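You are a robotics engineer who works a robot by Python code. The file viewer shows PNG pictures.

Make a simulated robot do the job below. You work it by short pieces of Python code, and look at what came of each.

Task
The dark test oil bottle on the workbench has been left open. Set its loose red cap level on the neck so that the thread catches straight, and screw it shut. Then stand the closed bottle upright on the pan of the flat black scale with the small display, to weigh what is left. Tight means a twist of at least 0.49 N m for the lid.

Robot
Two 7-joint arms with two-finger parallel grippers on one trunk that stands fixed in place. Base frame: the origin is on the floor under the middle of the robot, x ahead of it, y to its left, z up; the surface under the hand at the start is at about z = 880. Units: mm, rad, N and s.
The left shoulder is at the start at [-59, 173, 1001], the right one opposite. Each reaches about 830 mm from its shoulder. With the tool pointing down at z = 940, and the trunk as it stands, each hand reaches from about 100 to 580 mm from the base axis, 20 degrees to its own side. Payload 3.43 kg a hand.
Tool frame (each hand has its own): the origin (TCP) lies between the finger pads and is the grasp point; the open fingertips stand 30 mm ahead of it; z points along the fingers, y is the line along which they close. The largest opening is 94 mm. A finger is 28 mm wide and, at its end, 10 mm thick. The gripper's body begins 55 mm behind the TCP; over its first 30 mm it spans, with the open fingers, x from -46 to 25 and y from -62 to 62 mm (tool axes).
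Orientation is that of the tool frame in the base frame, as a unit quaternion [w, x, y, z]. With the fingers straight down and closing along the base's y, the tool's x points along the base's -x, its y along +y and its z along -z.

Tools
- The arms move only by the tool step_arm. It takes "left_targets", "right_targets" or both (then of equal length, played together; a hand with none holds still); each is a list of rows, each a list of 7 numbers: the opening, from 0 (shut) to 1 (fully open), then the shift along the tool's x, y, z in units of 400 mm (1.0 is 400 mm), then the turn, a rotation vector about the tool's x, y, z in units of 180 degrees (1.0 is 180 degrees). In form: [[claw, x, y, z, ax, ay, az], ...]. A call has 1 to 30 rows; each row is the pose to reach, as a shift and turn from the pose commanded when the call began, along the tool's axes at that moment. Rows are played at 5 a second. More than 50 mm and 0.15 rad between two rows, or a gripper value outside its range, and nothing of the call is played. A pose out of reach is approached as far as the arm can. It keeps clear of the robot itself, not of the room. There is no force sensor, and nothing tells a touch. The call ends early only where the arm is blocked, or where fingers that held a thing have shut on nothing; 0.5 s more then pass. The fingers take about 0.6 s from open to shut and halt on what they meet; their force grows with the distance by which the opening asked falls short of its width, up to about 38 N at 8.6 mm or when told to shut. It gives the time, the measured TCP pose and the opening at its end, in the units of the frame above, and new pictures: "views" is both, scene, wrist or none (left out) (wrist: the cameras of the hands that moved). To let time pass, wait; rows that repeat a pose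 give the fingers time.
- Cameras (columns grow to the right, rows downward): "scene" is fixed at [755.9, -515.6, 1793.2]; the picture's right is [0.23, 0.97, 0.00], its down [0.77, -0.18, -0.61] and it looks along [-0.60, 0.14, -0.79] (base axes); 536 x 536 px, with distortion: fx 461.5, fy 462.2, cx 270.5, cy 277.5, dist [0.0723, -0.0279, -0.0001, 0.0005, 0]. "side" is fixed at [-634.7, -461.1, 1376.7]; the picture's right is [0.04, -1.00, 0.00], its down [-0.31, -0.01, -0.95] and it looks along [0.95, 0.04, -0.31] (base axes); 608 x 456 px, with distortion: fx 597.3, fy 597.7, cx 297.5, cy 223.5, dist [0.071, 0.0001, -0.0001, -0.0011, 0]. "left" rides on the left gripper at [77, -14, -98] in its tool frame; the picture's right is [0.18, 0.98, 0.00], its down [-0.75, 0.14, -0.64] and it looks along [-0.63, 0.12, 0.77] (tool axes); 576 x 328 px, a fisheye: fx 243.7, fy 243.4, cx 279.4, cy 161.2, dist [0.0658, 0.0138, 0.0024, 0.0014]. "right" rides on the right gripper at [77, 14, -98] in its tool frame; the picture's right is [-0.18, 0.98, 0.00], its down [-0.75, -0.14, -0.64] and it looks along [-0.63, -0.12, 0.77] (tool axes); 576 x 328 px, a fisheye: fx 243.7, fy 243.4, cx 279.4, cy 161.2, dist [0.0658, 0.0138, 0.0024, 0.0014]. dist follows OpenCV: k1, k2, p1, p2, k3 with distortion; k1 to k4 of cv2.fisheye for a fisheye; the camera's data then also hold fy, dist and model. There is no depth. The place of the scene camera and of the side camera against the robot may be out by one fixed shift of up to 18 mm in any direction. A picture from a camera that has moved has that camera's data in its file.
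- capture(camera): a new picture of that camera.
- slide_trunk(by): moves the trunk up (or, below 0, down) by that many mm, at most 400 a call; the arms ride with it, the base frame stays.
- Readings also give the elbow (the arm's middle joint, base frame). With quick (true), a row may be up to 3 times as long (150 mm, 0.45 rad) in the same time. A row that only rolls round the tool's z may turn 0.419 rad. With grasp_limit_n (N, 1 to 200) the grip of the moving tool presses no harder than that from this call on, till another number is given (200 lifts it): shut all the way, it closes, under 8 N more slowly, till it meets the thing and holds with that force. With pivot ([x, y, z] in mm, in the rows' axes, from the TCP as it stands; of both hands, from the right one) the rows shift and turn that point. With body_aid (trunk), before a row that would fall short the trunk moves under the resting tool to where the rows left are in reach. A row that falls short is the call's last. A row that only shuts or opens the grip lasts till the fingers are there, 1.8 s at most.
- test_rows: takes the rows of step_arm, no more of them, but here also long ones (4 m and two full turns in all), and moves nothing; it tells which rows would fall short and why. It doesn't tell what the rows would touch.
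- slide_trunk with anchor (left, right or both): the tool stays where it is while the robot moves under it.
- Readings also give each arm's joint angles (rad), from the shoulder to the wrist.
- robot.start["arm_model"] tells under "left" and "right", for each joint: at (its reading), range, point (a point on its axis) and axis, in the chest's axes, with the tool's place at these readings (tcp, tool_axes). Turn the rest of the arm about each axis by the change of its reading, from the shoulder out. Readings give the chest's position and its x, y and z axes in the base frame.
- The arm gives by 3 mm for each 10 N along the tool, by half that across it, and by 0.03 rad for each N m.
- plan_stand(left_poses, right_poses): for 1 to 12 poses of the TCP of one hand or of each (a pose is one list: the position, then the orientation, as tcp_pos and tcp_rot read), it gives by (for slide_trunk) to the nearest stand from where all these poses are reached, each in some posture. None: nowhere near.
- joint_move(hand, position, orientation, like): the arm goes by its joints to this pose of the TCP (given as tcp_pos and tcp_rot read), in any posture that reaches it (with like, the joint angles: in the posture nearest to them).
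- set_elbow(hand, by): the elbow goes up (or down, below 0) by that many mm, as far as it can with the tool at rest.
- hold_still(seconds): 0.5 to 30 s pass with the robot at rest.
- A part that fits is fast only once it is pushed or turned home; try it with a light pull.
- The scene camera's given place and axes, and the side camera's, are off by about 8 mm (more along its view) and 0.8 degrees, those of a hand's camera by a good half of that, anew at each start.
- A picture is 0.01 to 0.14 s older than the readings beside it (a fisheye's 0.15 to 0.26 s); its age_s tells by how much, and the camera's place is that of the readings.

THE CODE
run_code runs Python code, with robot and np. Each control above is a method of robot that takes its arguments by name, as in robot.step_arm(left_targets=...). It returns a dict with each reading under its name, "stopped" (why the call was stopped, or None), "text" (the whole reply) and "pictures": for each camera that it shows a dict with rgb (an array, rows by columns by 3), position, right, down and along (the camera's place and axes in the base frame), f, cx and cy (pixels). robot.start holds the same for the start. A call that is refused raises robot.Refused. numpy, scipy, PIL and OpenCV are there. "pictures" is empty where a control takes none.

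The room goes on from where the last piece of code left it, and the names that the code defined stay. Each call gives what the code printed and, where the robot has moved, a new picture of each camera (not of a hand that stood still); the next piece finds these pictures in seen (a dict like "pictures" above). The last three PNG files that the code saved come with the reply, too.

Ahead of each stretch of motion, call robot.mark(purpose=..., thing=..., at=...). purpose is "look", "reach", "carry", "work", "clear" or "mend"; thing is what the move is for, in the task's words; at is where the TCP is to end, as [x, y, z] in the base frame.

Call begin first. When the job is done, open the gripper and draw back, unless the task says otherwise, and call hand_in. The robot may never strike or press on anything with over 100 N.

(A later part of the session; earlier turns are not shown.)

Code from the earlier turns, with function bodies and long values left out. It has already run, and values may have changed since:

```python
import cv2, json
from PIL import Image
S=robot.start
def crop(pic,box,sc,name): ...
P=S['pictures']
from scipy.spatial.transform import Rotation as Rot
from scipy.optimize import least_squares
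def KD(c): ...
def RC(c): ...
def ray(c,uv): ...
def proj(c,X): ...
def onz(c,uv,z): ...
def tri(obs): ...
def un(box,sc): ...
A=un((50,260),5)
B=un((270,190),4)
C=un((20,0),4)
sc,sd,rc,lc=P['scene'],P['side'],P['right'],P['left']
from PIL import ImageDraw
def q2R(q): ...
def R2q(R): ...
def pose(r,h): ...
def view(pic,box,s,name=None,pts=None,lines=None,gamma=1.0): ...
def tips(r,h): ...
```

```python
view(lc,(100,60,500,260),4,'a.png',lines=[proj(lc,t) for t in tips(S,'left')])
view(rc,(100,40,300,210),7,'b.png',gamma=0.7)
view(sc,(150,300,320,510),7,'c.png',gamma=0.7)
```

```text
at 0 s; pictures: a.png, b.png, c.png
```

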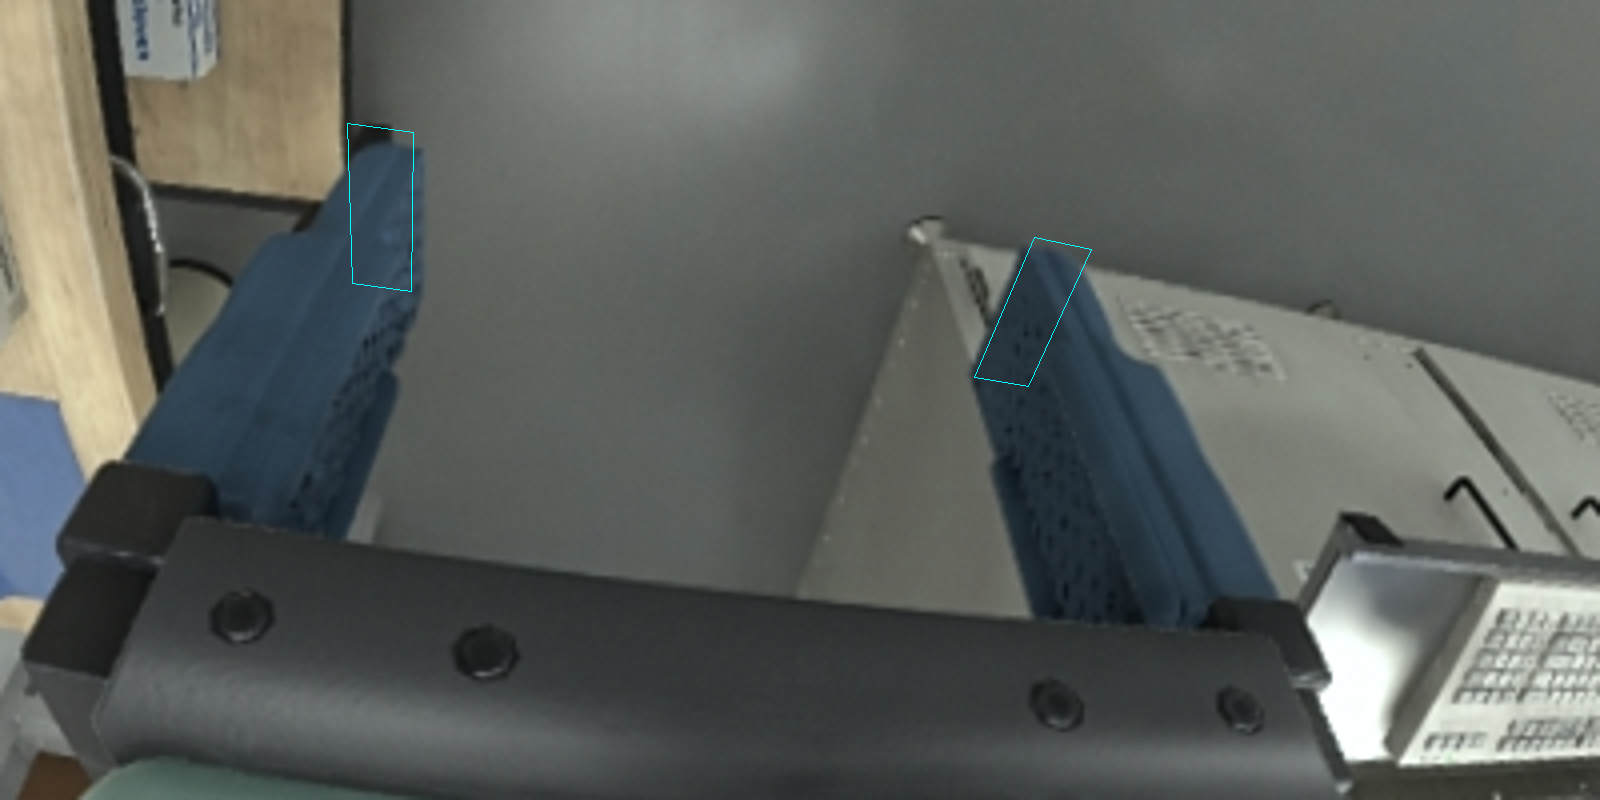

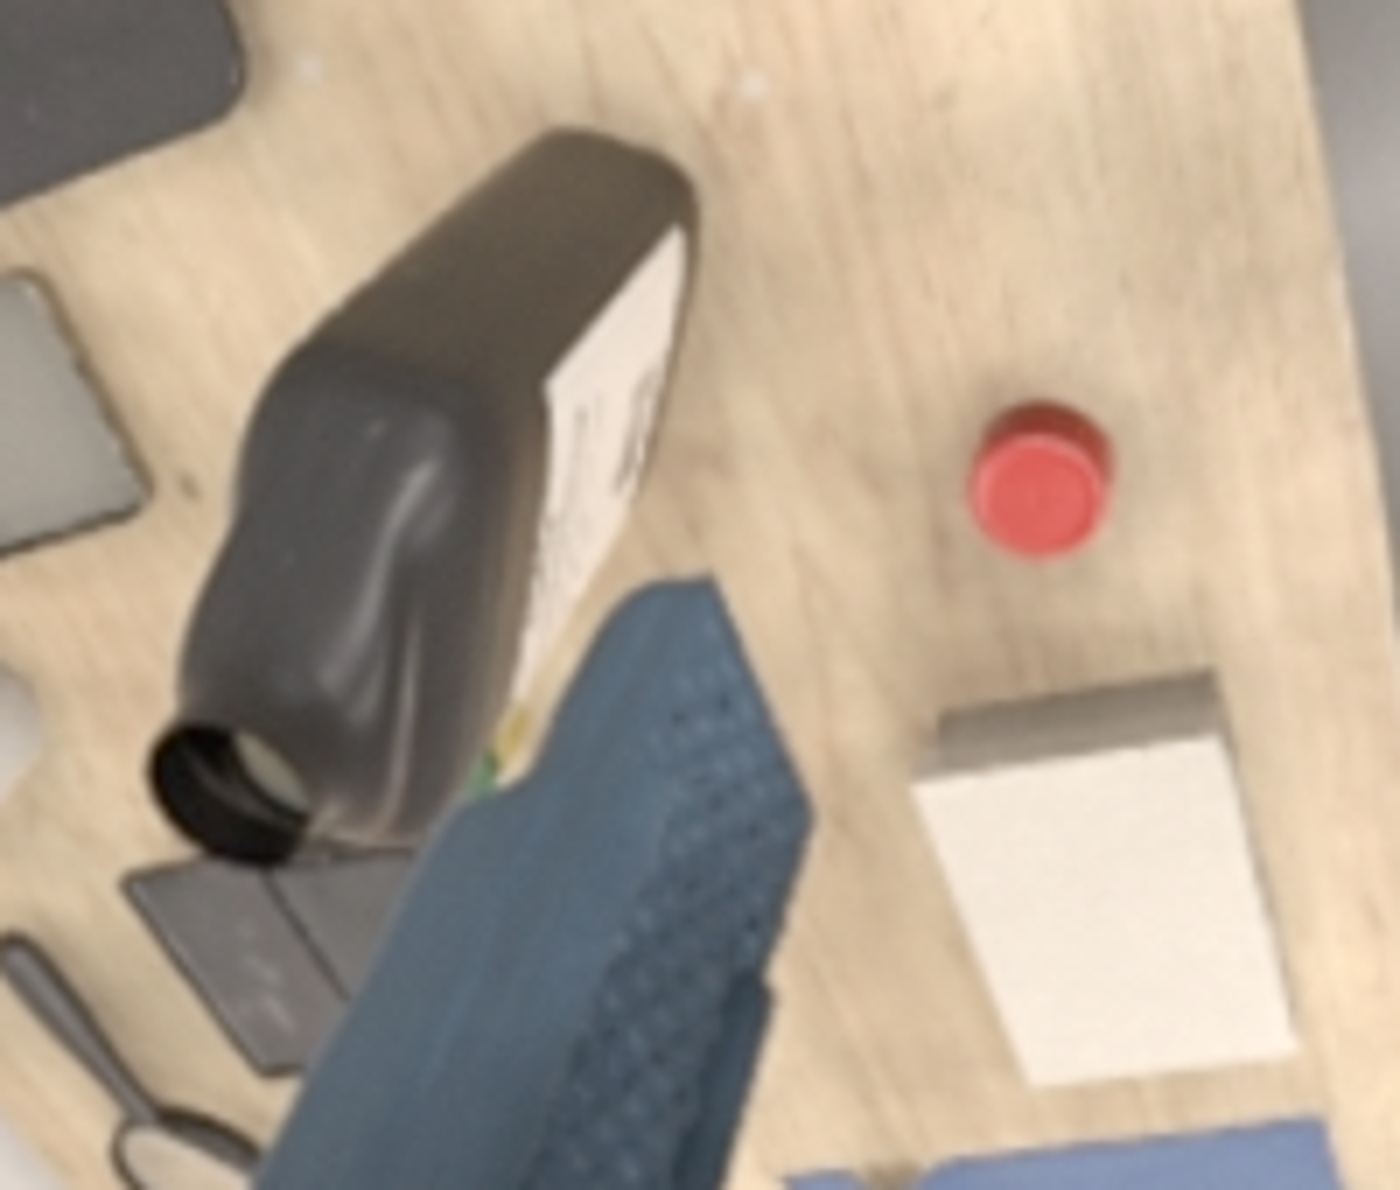

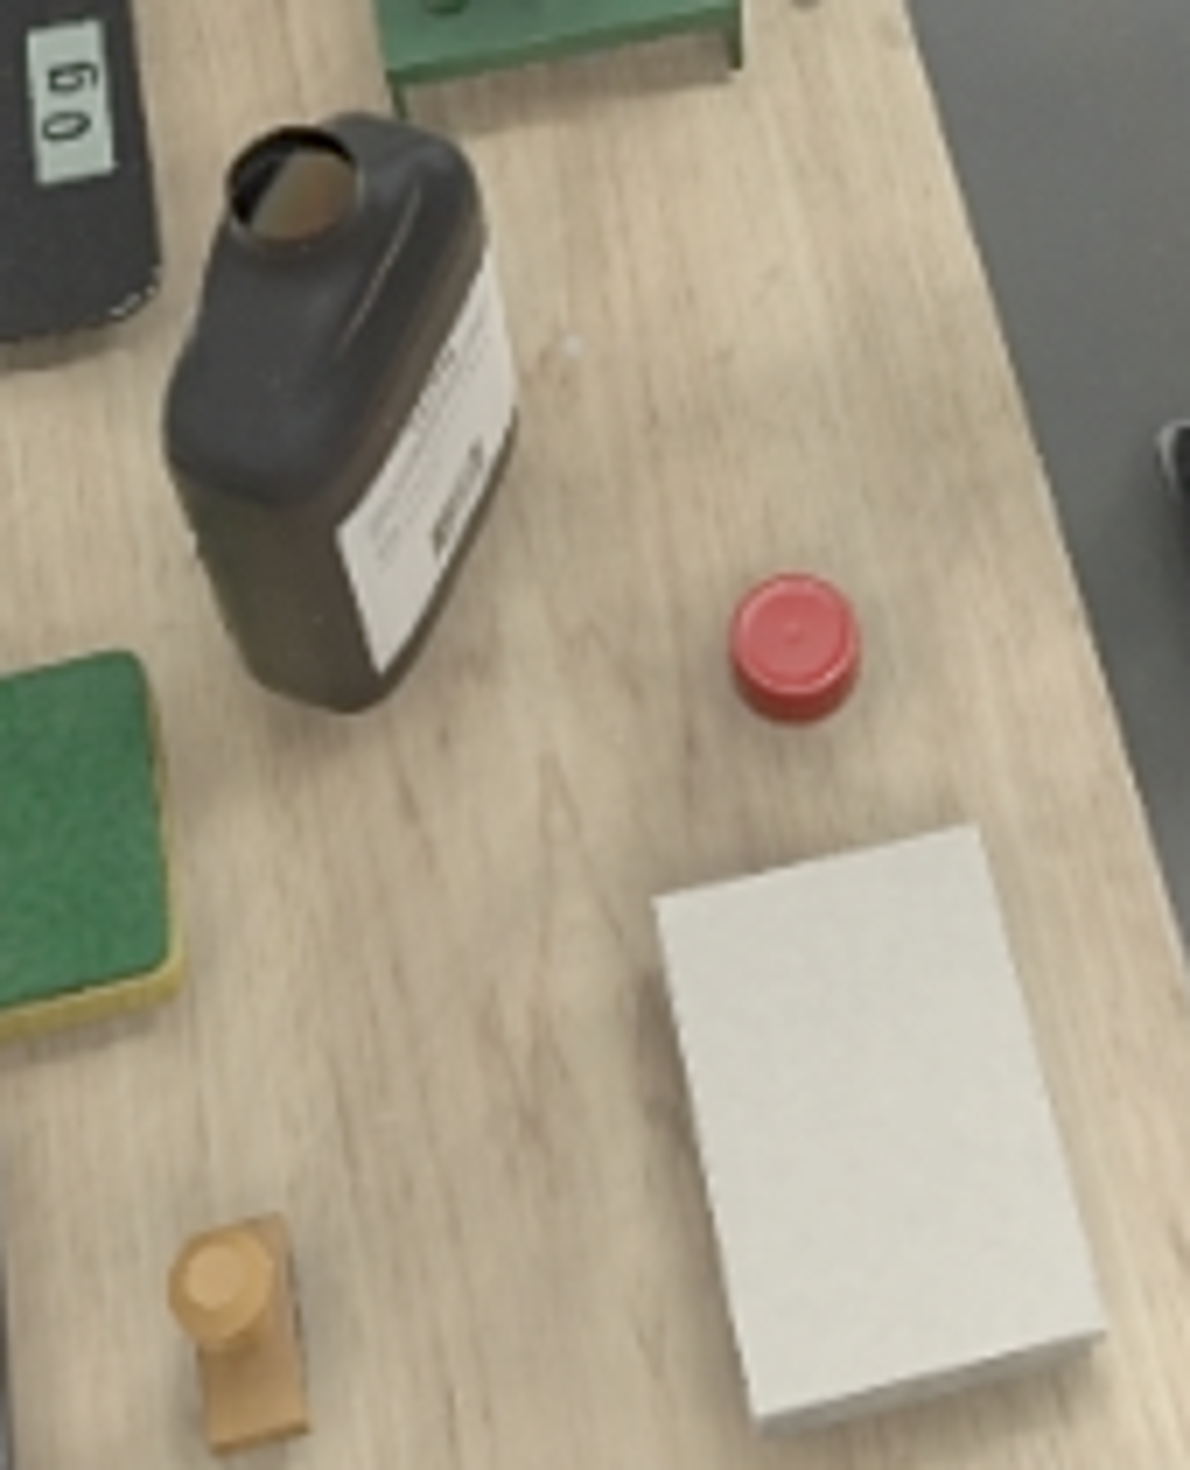

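```python
PIC={'sc0':('scene',sc,S),'sd0':('side',sd,S),'r0':('right',rc,S),'l0':('left',lc,S)}
L5=un((0,0),5); H4=un((100,60),4); R7=un((100,40),7); S7=un((150,300),7); D9=un((190,50),9); S5=un((245,170),5); S3=un((0,0),3)
OBS={
'cap':{'sc0':S7(794,634),'sd0':B(150,466),'r0':R7(1038,495),'l0':L5(348,291)},
'neck':{'sc0':S7(292,184),'sd0':B(434,121),'r0':R7(228,793)},
'spot':{'sc0':S7(573,344),'sd0':B(254,647),'r0':R7(752,86)},
'spot2':{'sd0':B(560,707),'r0':R7(309,68)},
'knot':{'sc0':A(423,692),'sd0':B(762,580),'r0':R7(189,486)},
'spot3':{'sc0':A(394,910),'sd0':B(755,490)},
'd1':{'sc0':S7(39,185),'sd0':B(697,739),'r0':C(361,138)},
'd2':{'sc0':S7(114,172),'sd0':B(631,738),'r0':C(403,119)},
'd3':{'sc0':S7(102,19),'sd0':B(660,837)},
'd4':{'sc0':S7(26,30),'sd0':B(733,838),'r0':C(307,8)},
'b1':{'sc0':S7(655,899),'sd0':B(270,367),'r0':R7(913,785),'l0':L5(267,470)},
'b2':{'sc0':S7(976,826),'sd0':B(81,365),'r0':R7(1221,733),'l0':L5(431,482)},
'b3':{'sc0':S7(1105,1330),'sd0':B(93,265),'r0':R7(1297,1051),'l0':L5(499,734)},
'b4':{'sc0':S7(755,1418),'sd0':B(265,268),'r0':R7(1030,1087),'l0':L5(351,712)},
'lab1':{'sc0':S7(382,674),'l0':L5(129,262)},
'lab2':{'r0':R7(682,226),'l0':L5(165,60)},
'lab3':{'r0':R7(546,383),'l0':L5(58,92)},
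'h1':{'sc0':A(968,168),'sd0':B(116,707)},
'h4':{'sc0':S3(707,777),'sd0':B(104,892)},
'cloth1':{'r0':H4(755,558),'l0':L5(573,802),'sd0':B(104,277)},
'cloth2':{'r0':H4(447,592),'l0':L5(262,752)},
'foot':{'r0':H4(1277,160),'l0':H4(921,233)},
}
# tool-frame features: (picture, hand, kind, args, uv)
TOBS=[('r0','right','tip',(1,-1),H4(407,250)),('r0','right','tip',(-1,-1),H4(465,385)),('r0','right','tip',(1,1),H4(1058,140)),('r0','right','tip',(-1,1),H4(1057,298)),
('l0','left','tip',(1,-1),H4(424,149)),('l0','left','tip',(-1,-1),H4(422,296)),('l0','left','tip',(1,1),H4(1024,247)),('l0','left','tip',(-1,1),H4(971,377)),
('r0','right','scr',(-1,1),H4(159,779)),('r0','right','scr',(-1,0),H4(371,779)),('r0','right','scr',(1,0),H4(1055,722)),('r0','right','scr',(1,1),H4(1332,672)),
('l0','left','scr',(-1,1),H4(241,615)),('l0','left','scr',(-1,0),H4(485,652)),('l0','left','scr',(1,0),H4(1056,703)),('l0','left','scr',(1,1),H4(1240,709)),
('sd0','right','scr',(1,1),D9(232,515)),('sd0','right','scr',(1,0),D9(347,516)),('sd0','right','scr',(-1,0),D9(625,518)),('sd0','right','scr',(-1,1),D9(741,520)),
('sd0','right','tipm',(1,1),D9(189,1092)),('sd0','right','tipm',(1,-1),D9(836,1100)),
('sc0','right','tipm',(-1,-1),S5(103,450)),('sc0','right','tipm',(-1,1),S5(391,396)),('sc0','left','tipm',(-1,-1),S5(1037,397)),('sc0','left','tipm',(-1,1),S5(1313,345))]
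CN=['scene','side','right','left']
def corr(c,x):
    R=RC(c); R2=R@Rot.from_rotvec(x[3:6]).as_matrix(); d=dict(c)
    d.update(position=np.array(c['position'])+R@x[:3],right=R2[:,0],down=R2[:,1],along=R2[:,2]); return d
LEVEL=[['spot','spot2','knot','spot3'],['d1','d2','d3','d4'],['b1','b2','b3','b4'],['h1','h4']]
def BA(verbose=True):
    global CAL,PT,G
    names=list(OBS); X0=np.array([tri([(PIC[k][1],uv) for k,uv in OBS[n].items()])[0] for n in names])
    g0=np.array([13.5,30,0,20,22,40,-63.])
    def tp(kind,a,g,w):
        if kind=='tip': return np.array([a[0]*g[0],a[1]*(w/2+g[2]),g[1]])
        if kind=='tipm': return np.array([a[0]*g[0],a[1]*(w/2+g[2]+4.5),g[1]])
        if kind=='scr': return np.array([g[3],a[0]*g[4+a[1]],g[6]])
    def res(x,lab=None):
        cal={n:x[6*i:6*i+6] for i,n in enumerate(CN)}; g=x[24:31]; X=x[31:].reshape(-1,3); out=[]
        cams={k:corr(v[1],cal[v[0]]) for k,v in PIC.items()}
        for k in PIC:
            idx=[i for i,n in enumerate(names) if k in OBS[n]]; T=[t for t in TOBS if t[0]==k]
            W=[X[i] for i in idx]; U=[OBS[names[i]][k] for i in idx]; sg=[.4]*len(idx)
            for _,h,kind,a,uv in T:
                p,R=pose(PIC[k][2],h); W.append(p+R@tp(kind,a,g,PIC[k][2][h+'_width'])); U.append(uv); sg.append(.4 if kind=='scr' else .8)
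            if not W: continue
            e=proj(cams[k],W)-np.array(U); out.append((e/np.array(sg)[:,None]).ravel())
            if lab is not None: lab+= [(k,n,ee) for n,ee in zip([names[i] for i in idx]+[t[1:4] for t in T],e)]
        for n in CN: out.append(cal[n]/(np.array([10,10,12,.01,.01,.01]) if n in('scene','side') else np.array([3,3,4,.006,.006,.006])))
        out.append((g-g0)/np.array([1,.5,1,20,20,20,20]))
        for Ls in LEVEL:
            z=np.array([X[names.index(n),2] for n in Ls]); out.append((z-z.mean())/.3)
        return np.concatenate(out)
    x0=np.concatenate([np.zeros(24),g0,X0.ravel()])
    s=least_squares(res,x0,x_scale='jac',loss='soft_l1',f_scale=2)
    CAL={n:s.x[6*i:6*i+6] for i,n in enumerate(CN)}; G=s.x[24:31]; PT=dict(zip(names,s.x[31:].reshape(-1,3)))
    sig=np.sqrt(np.diag(np.linalg.inv(s.jac.T@s.jac)))
    lab=[];res(s.x,lab)
    if verbose:
        for n in CN: print(n,CAL[n][:3],np.degrees(CAL[n][3:]))
        print('g',G)
        for i,n in enumerate(names): print(n,PT[n],sig[31+3*i:34+3*i])
        print([(k,n,e) for k,n,e in lab if np.abs(e).max()>.9])
BA()
def cc(name,pic): return corr(pic,CAL[name])
```

```text
scene [  4.77  -8.35 -19.1 ] [-0.75 -0.22  0.14]
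side [  3.35 -12.73   6.87] [-0.08  0.16 -0.04]
right [-3.47 -1.21  4.45] [ 0.15  0.12 -0.25]
left [-1.21 -0.47 -8.53] [-0.24  0.26  0.31]
g [ 13.55  30.05   1.14  23.8   21.79  39.74 -63.95]
cap [ 369.74 -441.34  898.03] [1.13 0.93 1.58]
neck [ 300.77 -556.7  1088.24] [0.87 1.07 1.06]
spot [ 248.35 -488.19  877.17] [1.18 1.04 1.64]
spot2 [ 209.7  -606.77  877.05] [1.32 1.44 1.64]
knot [ 315.52 -707.9   877.17] [1.39 1.78 1.64]
spot3 [ 403.41 -723.48  877.04] [1.53 1.84 1.64]
d1 [ 160.16 -649.32  895.58] [1.4  1.58 1.65]
d2 [ 160.   -624.99  895.45] [1.37 1.49 1.65]
d3 [  98.04 -624.37  895.53] [1.63 1.56 1.67]
d4 [  98.25 -649.37  895.68] [1.52 1.6  1.66]
b1 [ 445.11 -497.37  915.63] [1.19 1.1  1.54]
b2 [ 444.68 -405.18  915.43] [1.13 0.9  1.53]
b3 [ 577.47 -405.66  915.49] [1.4  1.07 1.56]
b4 [ 577.5  -497.64  915.57] [1.43 1.22 1.56]
lab1 [ 356.32 -562.69  901.78] [1.27 1.4  1.86]
lab2 [ 273.16 -508.68  904.21] [1.24 1.63 2.46]
lab3 [ 291.41 -543.39  934.13] [3.03 2.25 2.45]
h1 [ 132.45 -435.46  919.37] [1.56 0.95 1.69]
h4 [  24.52 -435.56  919.41] [1.78 0.99 1.72]
cloth1 [ 653.13 -407.64  877.85] [2.47 1.36 2.27]
cloth2 [ 655.87 -630.1   875.75] [3.81 3.51 3.77]
foot [896.24 412.62   3.74] [12.27 10.37 22.5 ]
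[('r0', 'lab3', array([-0.06, -1.84])), ('l0', 'lab3', array([-0.15,  7.28]))]
at 0 s; pictures: none, as the robot has not moved
```

```python
del OBS['lab3']; BA()
sc_,sd_,rc_,lc_=cc('scene',sc),cc('side',sd),cc('right',rc),cc('left',lc)
def circ(c,r,z=None,n=40):
    t=np.linspace(0,2*np.pi,n); return np.c_[c[0]+r*np.cos(t),c[1]+r*np.sin(t),np.full(n,c[2] if z is None else z)]
def rrect(c,ang,a,b,r,z):
    pts=[]
    for k,(sx,sy) in enumerate([(1,1),(-1,1),(-1,-1),(1,-1)]):
        for t in np.linspace(k*np.pi/2,(k+1)*np.pi/2,8): pts.append([sx*(a-r)+r*np.cos(t),sy*(b-r)+r*np.sin(t)])
    pts.append(pts[0]); p=np.array(pts)@np.array([[np.cos(ang),np.sin(ang)],[-np.sin(ang),np.cos(ang)]])
    return np.c_[p+np.array(c[:2]),np.full(len(p),z)]
ZT=PT['spot'][2]; N=PT['neck']; CP=PT['cap']; dv=PT['lab1']-PT['lab2']; ang=np.arctan2(dv[1],dv[0]); print(np.degrees(ang))
shapes=[circ(CP,18.5),circ(CP,18.5,ZT),circ(N,16.5),circ(N,16.5,N[2]-17),rrect(N,ang,62,26,12,ZT+3),rrect(N,ang,62,26,12,ZT+155)]
view(sc_,(160,300,290,415),9,'a.png',lines=[proj(sc_,s) for s in shapes],gamma=.7)
view(sd_,(285,205,420,360),8,'b.png',lines=[proj(sd_,s) for s in shapes],gamma=.7)
view(rc_,(110,45,270,175),8,'c.png',lines=[proj(rc_,s) for s in shapes],gamma=.7)
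zs=PT['d1'][2]
for uv in [(340,165),(601,280),(360,476),(110,360),(540,176),(157,350)]: print(onz(sc_,A(*uv),zs))
print('spray nozzle',tri([(sc_,S3(90,1137)),(sd_,un((0,0),2)(1053,362))]))
print('batt',tri([(sc_,A(891,155)),(sd_,B(218,647))]),tri([(sc_,A(814,168)),(sd_,B(319,650))]))
print('funnel',onz(sc_,S3(152,778),ZT),'jug',onz(sc_,S3(490,575),ZT),'edge',onz(sc_,S3(900,1120),ZT))
```

```text
scene [  4.68  -8.48 -18.24] [-0.75 -0.21  0.15]
side [  3.08 -13.28   8.42] [-0.11  0.17 -0.05]
right [-3.48 -1.27  4.69] [ 0.13  0.12 -0.26]
left [-1.09 -0.56 -8.29] [-0.26  0.2   0.37]
g [ 13.52  30.04   1.06  23.82  21.74  39.64 -63.82]
cap [ 369.51 -441.23  898.33] [1.13 0.93 1.57]
neck [ 300.72 -556.41 1088.45] [0.87 1.07 1.06]
spot [ 248.41 -488.04  877.68] [1.18 1.04 1.63]
spot2 [ 209.86 -606.46  877.56] [1.32 1.43 1.64]
knot [ 315.49 -707.44  877.68] [1.39 1.77 1.63]
spot3 [ 403.2  -723.02  877.55] [1.53 1.84 1.64]
d1 [ 160.36 -648.91  896.13] [1.39 1.57 1.65]
d2 [ 160.2  -624.61  896.  ] [1.37 1.48 1.65]
d3 [  98.3  -623.99  896.09] [1.63 1.55 1.67]
d4 [  98.56 -648.96  896.23] [1.51 1.6  1.65]
b1 [ 444.78 -497.22  915.94] [1.19 1.1  1.53]
b2 [ 444.39 -405.15  915.72] [1.12 0.9  1.53]
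b3 [ 577.04 -405.66  915.79] [1.4  1.07 1.56]
b4 [ 577.04 -497.54  915.87] [1.42 1.22 1.56]
lab1 [ 355.85 -562.53  901.67] [1.27 1.39 1.85]
lab2 [ 273.06 -508.68  904.08] [1.23 1.63 2.45]
h1 [ 132.64 -435.36  919.88] [1.56 0.94 1.69]
h4 [  24.91 -435.45  919.93] [1.78 0.99 1.72]
cloth1 [ 652.51 -407.67  878.26] [2.47 1.35 2.25]
cloth2 [ 654.35 -629.18  876.95] [3.79 3.49 3.75]
foot [895.94 411.17   5.76] [12.21 10.29 22.36]
[]
-33.04166366770456
[  44.49 -729.32  896.13]
[ 139.45 -613.64  896.13]
[ 216.91 -725.79  896.13]
[ 130.9  -832.79  896.13]
[  73.19 -636.43  896.13]
[ 130.44 -812.49  896.13]
spray nozzle (array([ 370.13, -806.14, 1139.19]), array([0.97, 0.97]))
batt (array([ 134.44, -471.52,  944.02]), array([0.17, 0.17])) (array([ 133.71, -507.36,  944.25]), array([0.05, 0.05]))
funnel [-118.06 -897.41  877.68] jug [-310.59 -592.08  877.68] edge [ 341.01 -353.1   877.68]
at 0 s; pictures: a.png, b.png, c.png
```

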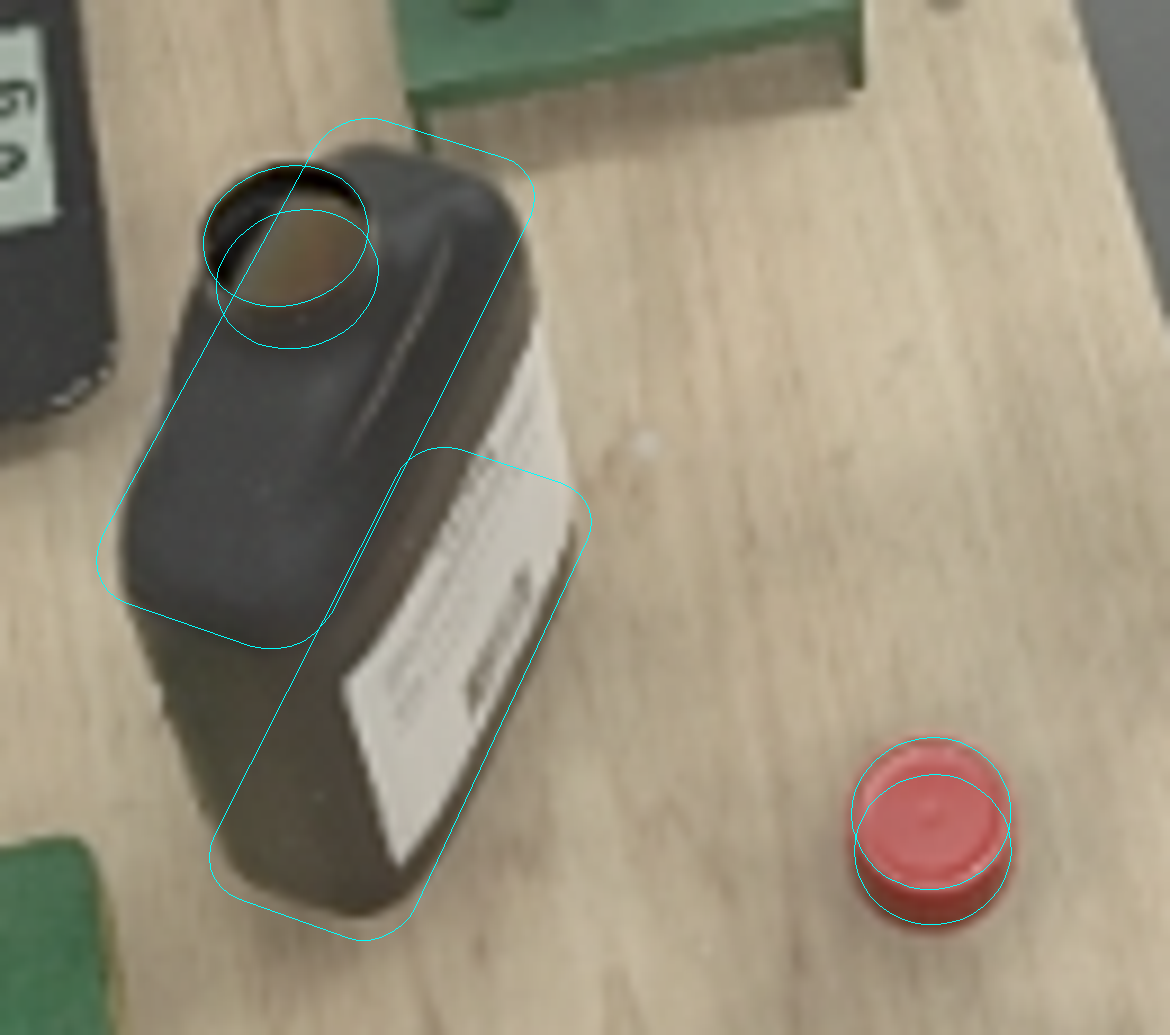

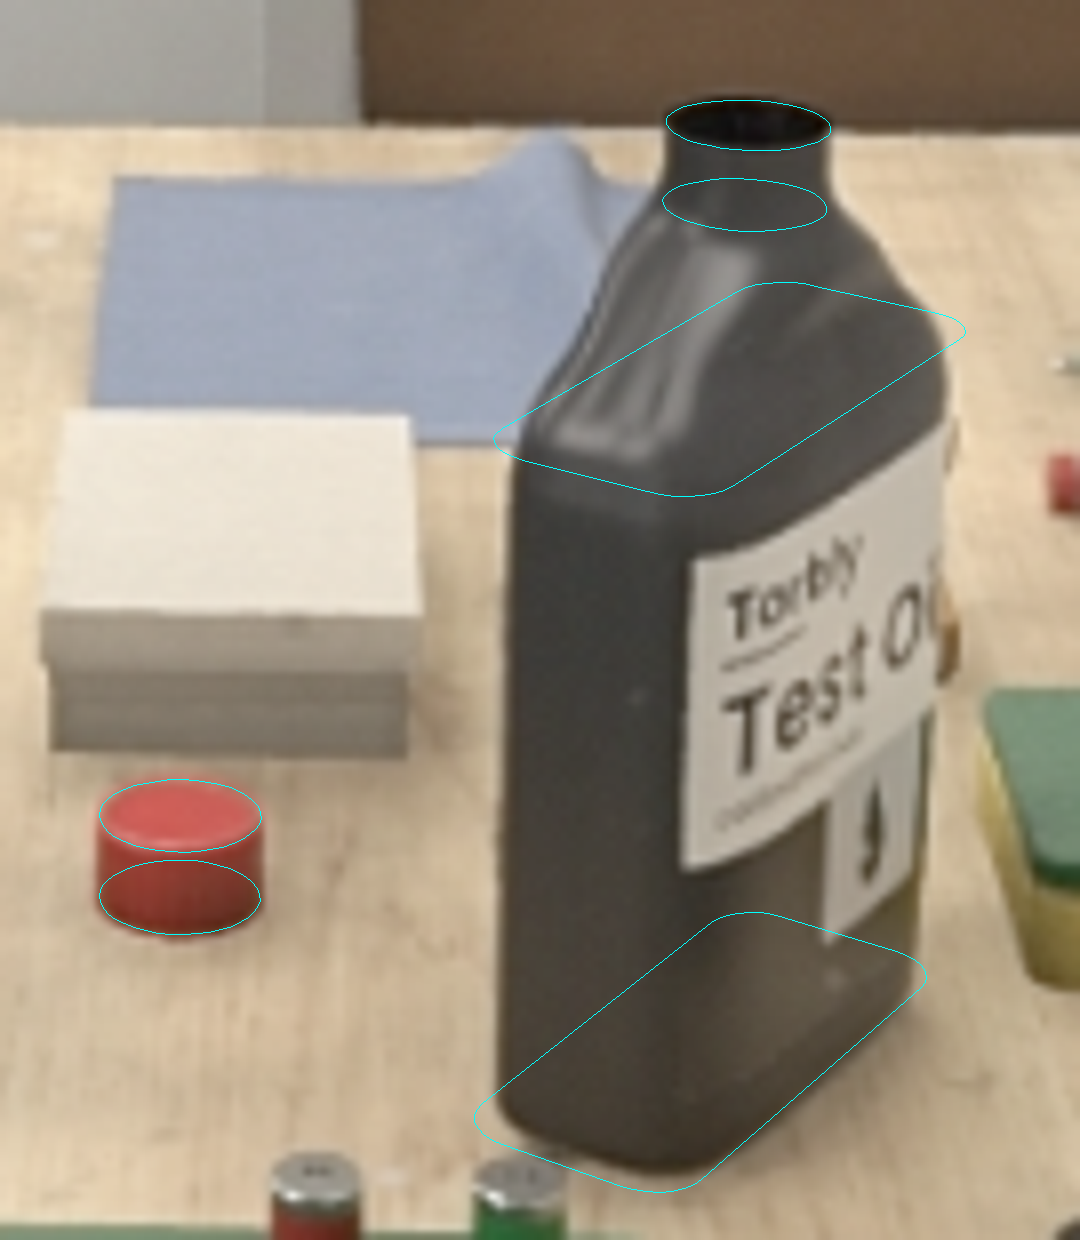

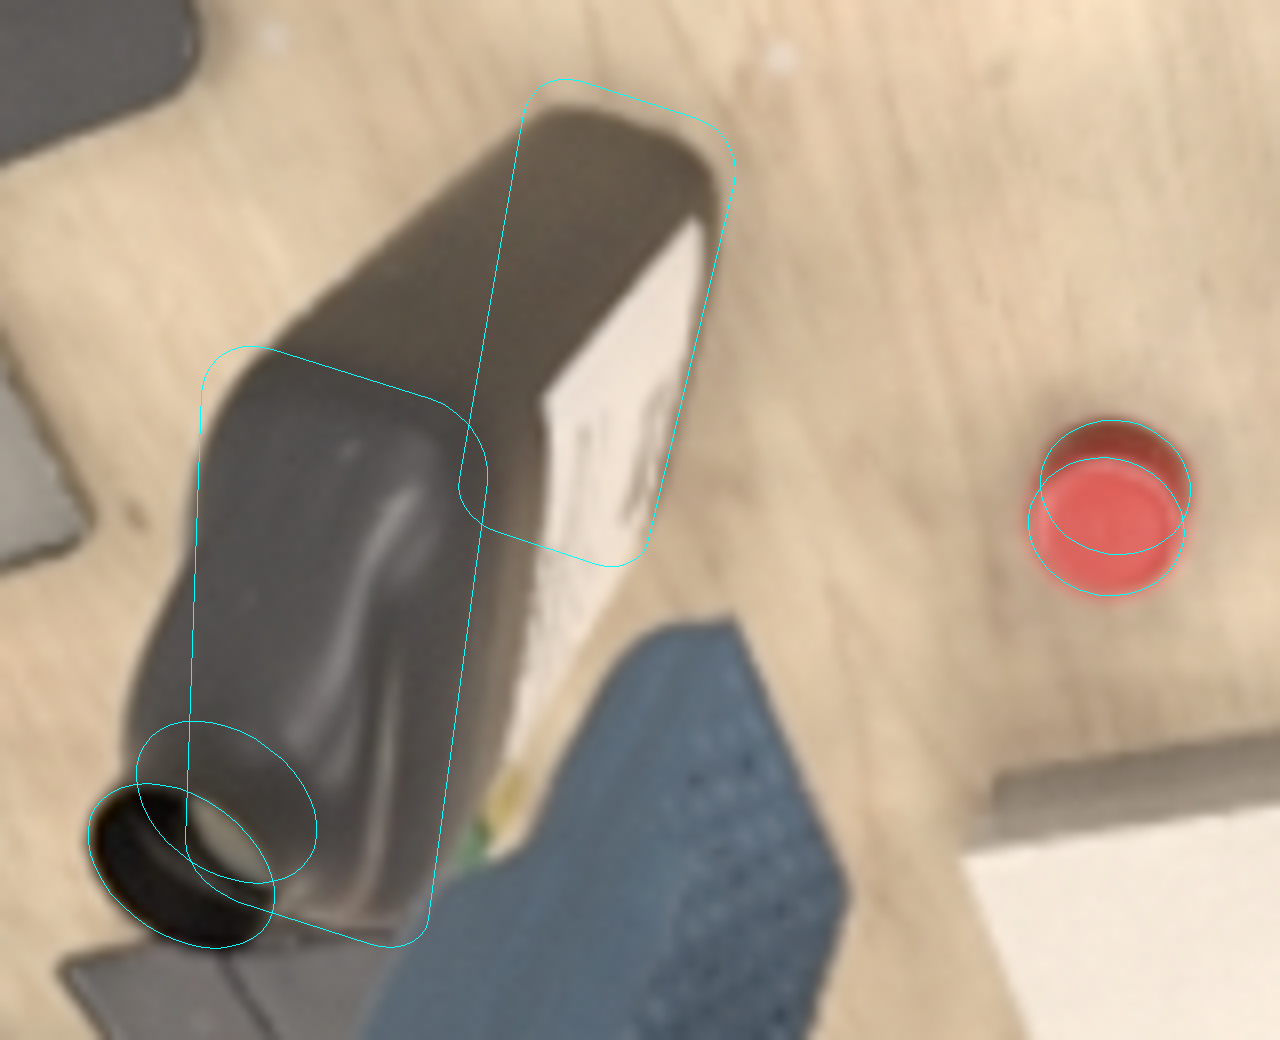

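```python
AM=S['arm_model']
def fk(h,q,st=None,full=False):
    st=st or CUR; m=AM[h]; R=np.eye(3); t=np.zeros(3); pts=[]
    for i in range(7):
        p=np.array(m['point'][i]); a=np.array(m['axis'][i]); a=a/np.linalg.norm(a); pts.append(R@p+t)
        Ri=Rot.from_rotvec(a*(q[i]-m['at'][i])).as_matrix(); t=R@(p-Ri@p)+t; R=R@Ri
    Cx=np.array(st['chest axes']).T; c=np.array(st['chest position'])
    p=Cx@(R@np.array(m['tcp'])+t)+c; Rt=Cx@R@np.array(m['tool_axes']).T
    if full: return p,Rt,np.array(pts)@Cx.T+c
    return p,Rt
CUR=S
for h in('left','right'): print(fk(h,S[h+'_joint angles'],full=True))
def Rz(a): return Rot.from_rotvec([0,0,np.radians(a)]).as_matrix()
RD=np.diag([-1.,1,-1])
def Rdown(yaw): return Rz(yaw)@RD
def Rside(yaw,pitch,up=True):
    # z along heading yaw, pitched down; tool x (camera side) up or down
    y,p=np.radians([yaw,pitch]); z=np.array([np.cos(y)*np.cos(p),np.sin(y)*np.cos(p),-np.sin(p)])
    x=np.array([np.cos(y)*np.sin(p),np.sin(y)*np.sin(p),np.cos(p)])*(1 if up else -1)
    return np.array([x,np.cross(z,x),z]).T
def rows(h,poses,base=None):
    p0,R0=base or CMD[h]
    return [[float(g)]+[float(v) for v in R0.T@(np.array(p)-p0)/400]+[float(v) for v in Rot.from_matrix(R0.T@R).as_rotvec()/np.pi] for p,R,g in poses]
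CMD={h:pose(S,h) for h in('left','right')}
dB=np.array([np.cos(ang),np.sin(ang),0])
def PS(p,R): return [float(v) for v in p]+R2q(R)
for back in (35,50,60):
  for up in(True,False):
    p=np.array([N[0],N[1],990])-back*dB
    print(back,up,robot.plan_stand(left_poses=[PS(p,Rside(-33,0,up))])['text'])
p=np.array([N[0],N[1],990])-55*dB
print(robot.test_rows(left_targets=rows('left',[(p,Rside(-33,0,True),1)]))['text'])
print(robot.plan_stand(right_poses=[PS([N[0],N[1],1110],Rdown(0)),PS([CP[0],CP[1],912],Rdown(0))])['text'])
print(robot.plan_stand(right_poses=[PS([130,-735,1125],Rdown(0))])['text'])
```

```text
(array([ 297.53,  -27.87, 1214.12]), array([[-1., -0.,  0.],
       [-0.,  1., -0.],
       [-0., -0., -1.]]), array([[ -78.92,  119.3 ,  854.02],
       [ -57.41,  173.5 , 1000.96],
       [ -24.02,  168.65, 1091.57],
       [  77.97,  132.94, 1292.89],
       [ 145.38,   90.15, 1355.7 ],
       [ 297.18,  -27.72, 1419.11],
       [ 297.33,  -27.74, 1349.16]]))
(array([ 245.21, -353.14, 1214.43]), array([[-1., -0.,  0.],
       [-0.,  1.,  0.],
       [-0.,  0., -1.]]), array([[ -78.92, -119.1 ,  854.02],
       [ -57.42, -173.3 , 1000.96],
       [ -53.9 , -189.58, 1096.26],
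       [ -12.5 , -239.64, 1315.29],
       [  63.15, -277.1 , 1371.78],
       [ 244.55, -353.32, 1419.44],
       [ 244.73, -353.19, 1349.39]]))
35 True by: None
35 False by: None
50 True by: None
50 False by: None
60 True by: None
60 False by: None
every row is in reach
by: None
by: None
at 0 s; pictures: scene, side
```

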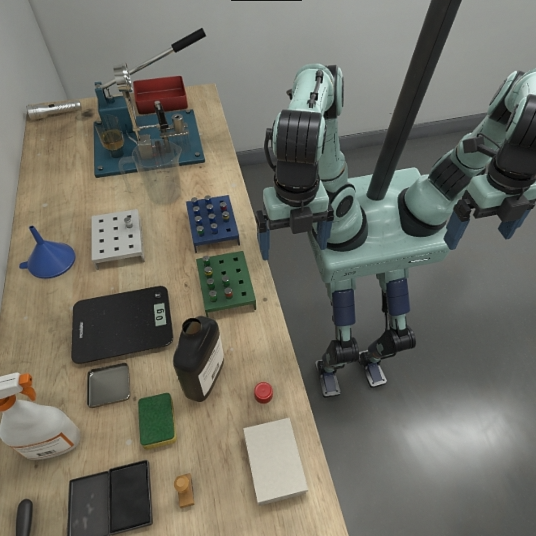

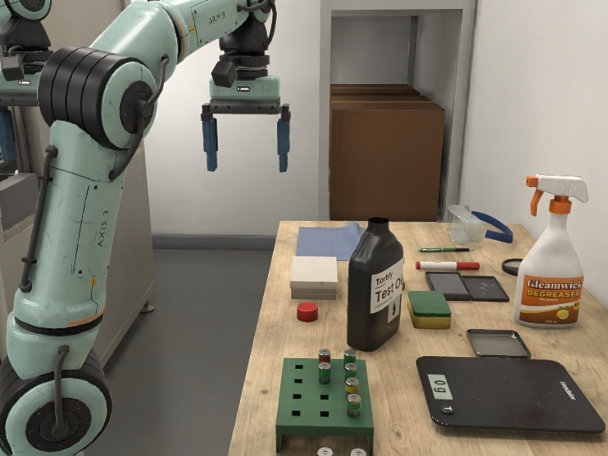

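```python
def ik(h,p,R,q0,w=0.02,st=None,margin=0.02):
    lo,hi=np.array(AM[h]['range']).T; lo=lo+margin; hi=hi-margin; q0=np.clip(q0,lo+1e-3,hi-1e-3)
    def f(q):
        pp,RR=fk(h,q,st); return np.r_[(pp-p),300*Rot.from_matrix(R.T@RR).as_rotvec(),w*(q-q0)]
    s=least_squares(f,q0,bounds=(lo,hi),max_nfev=80); return s.x,np.linalg.norm(s.fun[:6])
qr=np.array(S['right_joint angles']); ql=np.array(S['left_joint angles'])
for z in(1095,1110,1130,1150):
    q,e=ik('right',np.array([N[0],N[1],z]),Rdown(0),qr,w=1); print(z,q,e,fk('right',q,full=True)[2][3])
    print(robot.test_rows(right_targets=rows('right',[([N[0],N[1],z],Rdown(0),1)]))['text'])
q,e=ik('right',np.array([CP[0],CP[1],910]),Rdown(0),qr,w=1);print(q,e)
for back in(20,30,40,50,60):
  for up in (True,False):
    p=np.array([N[0],N[1],990])-back*dB
    q,e=ik('left',p,Rside(-33,0,up),ql,w=1); print(back,up,q,e,fk('left',q,full=True)[2][[3,5]].ravel())
    print(robot.test_rows(left_targets=rows('left',[(p,Rside(-33,0,up),1)]))['text'])
```

```text
1095 [ 0.95  0.38  0.57  0.74 -0.46  1.75 -0.63] 0.013595953631735906 [  77.01 -375.21 1216.33]
every row is in reach
1110 [ 0.9   0.41  0.55  0.64 -0.48  1.82 -0.64] 0.020676768741670164 [  86.   -375.12 1210.53]
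every row is in reach
1130 [ 0.79  0.48  0.49  0.41 -0.53  1.96 -0.69] 0.0644188409664974 [ 109.14 -373.92 1193.92]
every row is in reach
1150 [ 0.57  0.48 -0.22  0.32 -0.05  1.99 -0.81] 8.045596952086653 [ 119.76 -364.07 1194.45]
right hand would fall short: row 1 (row 1: joint 6 at its end (1 is at the shoulder); short by 19.0 mm and 0.0 rad; the last pose is in reach with the trunk moved by 50.0 mm; with body_aid the robot looks for a place from which the rows are in reach)
[ 0.84  0.42  0.57  1.42 -0.55  1.15 -0.19] 0.004862615231619887
20 True [-1.24  1.78  0.35  0.23  0.85 -0.79  1.73] 6.123358928706563 [  30.37 -138.68  995.4   111.43 -427.12  990.2 ]
left hand would fall short: row 1 (row 1: the arm is stretched; short by 9.0 mm and 0.035 rad; no clear posture reaches the last pose from here; with body_aid the robot looks for a place from which the rows are in reach)
20 False [-1.36  1.81 -0.76  0.23 -1.17  0.66  1.76] 6.042871929429856 [  30.47 -138.65  995.21  111.5  -427.09  990.1 ]
left hand would fall short: row 1 (row 1: the arm would meet the other arm; short by 24.0 mm and 0.07 rad; no clear posture reaches the last pose from here; with body_aid the robot looks for a place from which the rows are in reach)
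30 True [-1.24  1.74  0.36  0.33  0.81 -0.84  1.78] 0.015939979333318796 [  34.87 -137.35 1007.91  103.62 -428.47  990.06]
left hand would fall short: row 1 (row 1: the arm would meet the other arm; short by 4.0 mm and 0.017 rad; no clear posture reaches the last pose from here; with body_aid the robot looks for a place from which the rows are in reach)
30 False [-1.44  1.81 -1.01  0.33 -0.94  0.62  1.8 ] 0.05851704766533181 [  15.42 -142.52 1006.01  103.69 -428.42  989.96]
left hand would fall short: row 1 (row 1: the arm would meet the other arm; short by 21.0 mm and 0.052 rad; no clear posture reaches the last pose from here; with body_aid the robot looks for a place from which the rows are in reach)
40 True [-1.25  1.63  0.22  0.55  0.87 -0.91  1.92] 0.01412883211480798 [  43.78 -132.13 1040.27   95.24 -423.03  990.06]
every row is in reach
40 False [-1.55  1.77 -1.05  0.55 -1.    0.55  1.96] 0.040574908263333175 [ -15.44 -147.03 1027.36   95.31 -422.94  989.97]
left hand would fall short: row 1 (row 1: the arm would meet the other arm; short by 12.0 mm and 0.035 rad; another posture of the arm reaches the last pose; with body_aid the robot looks for a place from which the rows are in reach)
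50 True [-1.27  1.57  0.14  0.68  0.9  -0.94  2.  ] 0.014645959314551215 [  42.65 -129.43 1059.39   86.85 -417.58  990.05]
every row is in reach
50 False [-1.61  1.74 -1.03  0.68 -1.09  0.53  2.06] 0.04152271436693538 [ -33.47 -147.63 1039.71   86.92 -417.48  989.98]
left hand would fall short: row 1 (row 1: the arm would meet the other arm; short by 12.0 mm and 0.035 rad; another posture of the arm reaches the last pose; with body_aid the robot looks for a place from which the rows are in reach)
60 True [-1.3   1.53  0.09  0.77  0.93 -0.96  2.06] 0.01506200626817241 [  38.77 -127.38 1074.53   78.47 -412.13  990.05]
every row is in reach
60 False [-1.64  1.68 -0.93  0.77 -1.27  0.56  2.16] 0.04038540232286097 [ -42.99 -145.97 1055.05   78.54 -412.03  989.98]
every row is in reach
at 0 s; pictures: scene, side
```

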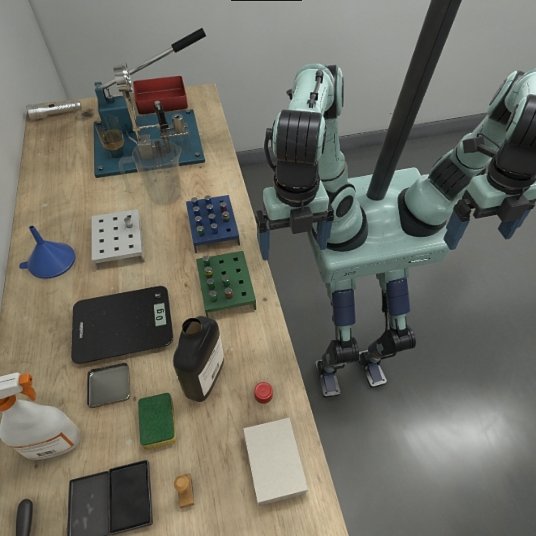

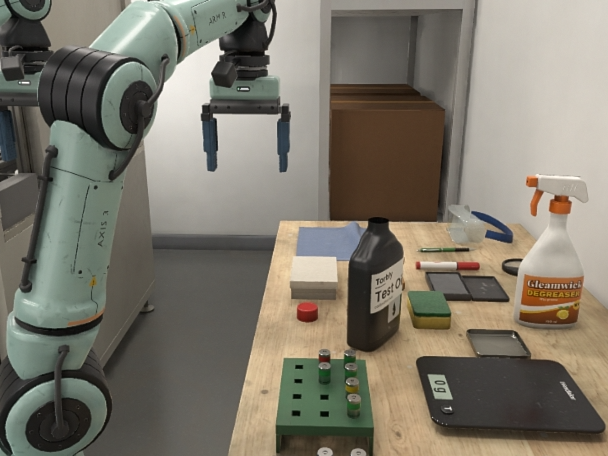

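```python
def hd(a): return np.array([np.cos(np.radians(a)),np.sin(np.radians(a)),0])
def both(L,R): return robot.test_rows(left_targets=rows('left',L),right_targets=rows('right',R))['text']
r0=(CMD['right'][0],CMD['right'][1],1)
for back,z,pit in[(45,1003,4),(55,1003,4),(55,995,0)]:
    pl=np.array([N[0],N[1],z])-back*dB; Lg=(pl,Rside(-33,pit),1); Lp=(pl-70*dB,Rside(-33,pit),1)
    print(back,z,pit,both([Lp,Lg,Lg,Lg],[r0,r0,([N[0],N[1],1130],Rdown(100),.4),([N[0],N[1],1103],Rdown(100),.4)]))
    for W,a in[((260,-500),-50),((255,-510),-50),((275,-520),-45)]:
        Lw=(np.array([W[0],W[1],z])-back*hd(a),Rside(a,pit),.5)
        print('  ',W,both([Lp,Lg,Lw,Lw,Lw,Lw,Lw,Lw],[r0,r0,r0,([CP[0],CP[1],1130],Rdown(100),.7),([CP[0],CP[1],912],Rdown(110),.7),([CP[0],CP[1],1120],Rdown(110),.4),([W[0],W[1],1145],Rdown(120),.4),([W[0],W[1],1103],Rdown(120),.4)]))
```

```text
45 1003 4 right hand would fall short: row 3 (row 3: the arm would meet the other arm; short by 13.0 mm and 0.105 rad; another posture of the arm reaches the last pose; with body_aid the robot looks for a place from which the rows are in reach)
   (260, -500) every row is in reach
   (255, -510) every row is in reach
   (275, -520) every row is in reach
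55 1003 4 right hand would fall short: row 3, 4 (row 3: the arm would meet the other arm; short by 24.0 mm and 0.175 rad; another posture of the arm reaches the last pose; with body_aid the robot looks for a place from which the rows are in reach)
   (260, -500) every row is in reach
   (255, -510) every row is in reach
   (275, -520) right hand would fall short: row 4 (row 4: the arm would meet the other arm; short by 4.0 mm and 0.035 rad; another posture of the arm reaches the last pose; with body_aid the robot looks for a place from which the rows are in reach)
55 995 0 every row is in reach
   (260, -500) every row is in reach
   (255, -510) every row is in reach
   (275, -520) every row is in reach
at 0 s; pictures: scene, side
```

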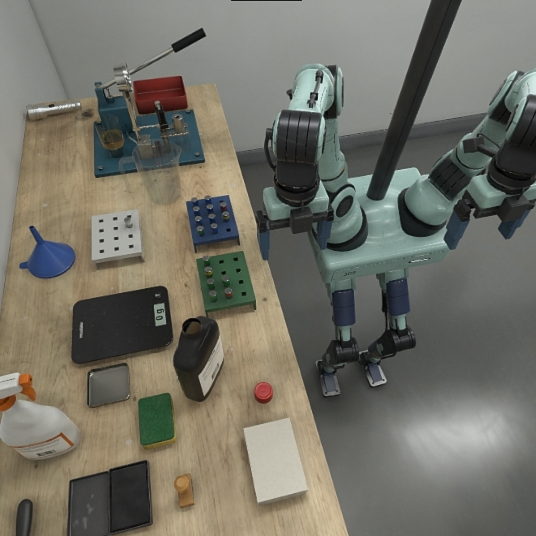

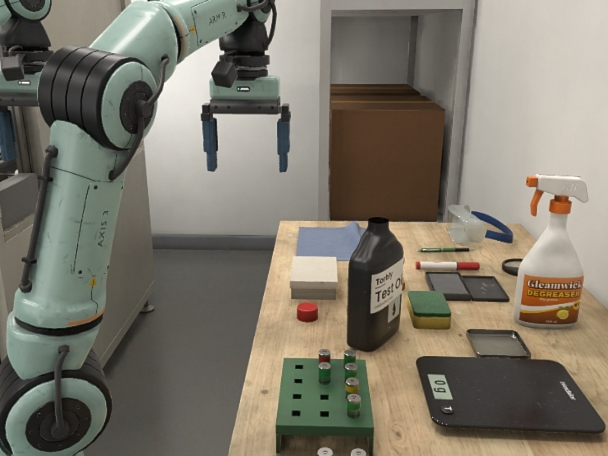

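```python
from scipy.spatial.transform import Slerp
from math import comb
def ease(n,a=.25):
    t=np.linspace(0,1,2001); v=np.minimum(1,np.minimum(t,1-t)/a); v=np.sin(v*np.pi/2); s=np.cumsum(v); s=(s-s[0])/(s[-1]-s[0])
    return np.interp(np.arange(1,n+1)/n,t,s)
def bez(Ps,s):
    n=len(Ps)-1; return sum(comb(n,i)*s**i*(1-s)**(n-i)*np.array(p,float) for i,p in enumerate(Ps))
def slerp(R0,R1,s): return R0@Rot.from_rotvec(s*Rot.from_matrix(R0.T@R1).as_rotvec()).as_matrix()
GR={'left':1.,'right':1.}
def seg(h,p1,R1,g1,n,via=(),start=None,a=.25):
    p0,R0,g0=start or (*CMD[h],GR[h])
    return [(bez([p0,*via,p1],s),slerp(R0,R1,s),g0+(g1-g0)*s) for s in ease(n,a)]
def steps(h,L):
    pr=[CMD[h]]+[l[:2] for l in L]
    return max(np.linalg.norm(np.array(b[0])-a[0]) for a,b in zip(pr,pr[1:])),max(Rot.from_matrix(a[1].T@b[1]).magnitude() for a,b in zip(pr,pr[1:]))
def sim(h,L,q=None,every=3):
    q=np.array(CUR[h+'_joint angles']) if q is None else q
    for i,(p,R,g) in enumerate(L):
        q,e=ik(h,np.array(p),R,q,w=2)
        if i%every==0 or i==len(L)-1:
            J=fk(h,q,full=True)[2]; print(i,np.round(p),'z',R[:,2],'q',q,round(e,1),'el',np.round(J[3]),'wr',np.round(J[5]))
    return q
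def go(left=None,right=None,**kw):
    global CUR
    a={}
    if left: a['left_targets']=rows('left',left)
    if right: a['right_targets']=rows('right',right)
    r=robot.step_arm(**a,**kw)
    for h,L in(('left',left),('right',right)):
        if L: CMD[h]=(np.array(L[-1][0],float),L[-1][1]); GR[h]=L[-1][2]
    CUR=r; print('stopped:',r['stopped']); print(r['text'])
    for h in('left','right'):
        p,R=pose(r,h); print(h,'err',p-CMD[h][0],np.degrees(Rot.from_matrix(R@CMD[h][1].T).as_rotvec()))
    return r
LS=np.array([225,-380,1025.])
L1=seg('left',LS,Rside(-45,5),1,27,via=[[300,-230,1090]],a=.2)
R1=seg('right',[CP[0],CP[1],965],Rdown(100),.7,27,via=[[370,-410,1160]])
print(steps('left',L1),steps('right',R1))
q=sim('left',L1); q2=sim('right',R1)
print(both(L1,R1))
```

```text
(np.float64(19.52544861353097), 0.11140992593952236) (np.float64(15.731001386353789), 0.0789943724226703)
0 [ 296.  -31. 1213.] z [-0.   -0.01 -1.  ] q [-1.08  0.45 -0.36  0.96 -0.2   1.88  0.68] 0.0 el [  78.  133. 1293.] wr [ 297.  -29. 1418.]
3 [ 296.  -64. 1192.] z [-0.05 -0.15 -0.99] q [-1.06  0.45 -0.36  1.03 -0.06  1.75  0.86] 0.0 el [  80.  135. 1292.] wr [ 306.  -33. 1395.]
6 [ 294. -114. 1163.] z [-0.07 -0.37 -0.92] q [-1.05  0.42 -0.36  1.22  0.13  1.46  1.09] 0.0 el [  77.  144. 1295.] wr [ 309.  -37. 1352.]
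9 [ 289. -163. 1135.] z [-0.04 -0.58 -0.81] q [-1.07  0.38 -0.35  1.44  0.3   1.11  1.25] 0.0 el [  71.  153. 1298.] wr [ 297.  -44. 1302.]
12 [ 282. -210. 1109.] z [ 0.05 -0.74 -0.67] q [-1.07  0.37 -0.31  1.66  0.51  0.71  1.32] 0.0 el [  67.  156. 1300.] wr [ 271.  -58. 1246.]
15 [ 272. -255. 1085.] z [ 0.19 -0.84 -0.51] q [-0.95  0.39 -0.07  1.85  0.92  0.28  1.16] 0.0 el [  80.  153. 1294.] wr [ 233.  -82. 1189.]
18 [ 259. -298. 1063.] z [ 0.35 -0.87 -0.35] q [-0.36  0.65  0.81  1.96  0.68 -0.4   1.41] 0.0 el [ 171.  163. 1231.] wr [ 186. -120. 1134.]
21 [ 243. -340. 1043.] z [ 0.53 -0.82 -0.2 ] q [-0.44  0.91  0.89  1.97  0.48 -0.9   1.71] 0.0 el [ 203.  104. 1182.] wr [ 134. -171. 1084.]
24 [ 229. -373. 1028.] z [ 0.67 -0.73 -0.1 ] q [-0.58  1.11  0.88  1.87  0.41 -1.24  1.89] 0.0 el [ 200.   39. 1145.] wr [  90. -223. 1050.]
26 [ 225. -380. 1025.] z [ 0.7  -0.7  -0.09] q [-0.62  1.16  0.87  1.83  0.4  -1.31  1.93] 0.0 el [ 197.   24. 1136.] wr [  81. -236. 1043.]
0 [ 244. -354. 1214.] z [ 0.  0. -1.] q [ 1.03 -0.21  0.7   1.24 -0.15  1.8  -0.41] 0.0 el [ -13. -239. 1315.] wr [ 244. -354. 1419.]
3 [ 262. -362. 1205.] z [ 0.  0. -1.] q [ 1.01 -0.13  0.75  1.2  -0.21  1.8  -0.49] 0.0 el [  -1. -259. 1309.] wr [ 262. -363. 1410.]
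6 [ 290. -376. 1186.] z [ 0.  0. -1.] q [ 0.96 -0.01  0.81  1.14 -0.32  1.78 -0.64] 0.0 el [  20. -287. 1295.] wr [ 290. -376. 1391.]
9 [ 315. -389. 1161.] z [ 0.  0. -1.] q [ 0.92  0.1   0.84  1.11 -0.41  1.75 -0.83] 0.0 el [  39. -310. 1279.] wr [ 315. -389. 1366.]
12 [ 335. -402. 1130.] z [ 0.  0. -1.] q [ 0.91  0.19  0.86  1.11 -0.48  1.7  -1.04] 0.0 el [  54. -326. 1265.] wr [ 335. -402. 1335.]
15 [ 351. -413. 1095.] z [ 0.  0. -1.] q [ 0.92  0.26  0.88  1.14 -0.53  1.63 -1.26] 0.0 el [  64. -340. 1251.] wr [ 351. -414. 1300.]
18 [ 362. -424. 1054.] z [ 0.  0. -1.] q [ 0.96  0.32  0.9   1.2  -0.57  1.54 -1.48] 0.0 el [  71. -354. 1238.] wr [ 362. -424. 1259.]
21 [ 368. -434. 1009.] z [ 0.  0. -1.] q [ 1.    0.38  0.92  1.27 -0.62  1.44 -1.69] 0.0 el [  75. -369. 1223.] wr [ 368. -434. 1214.]
24 [ 369. -440.  973.] z [ 0.  0. -1.] q [ 1.03  0.43  0.93  1.32 -0.67  1.37 -1.84] 0.0 el [  78. -380. 1211.] wr [ 369. -440. 1178.]
26 [ 370. -441.  965.] z [ 0. -0. -1.] q [ 1.03  0.44  0.93  1.33 -0.68  1.35 -1.87] 0.0 el [  78. -383. 1208.] wr [ 370. -441. 1170.]
every row is in reach
at 0 s; pictures: scene, side
```

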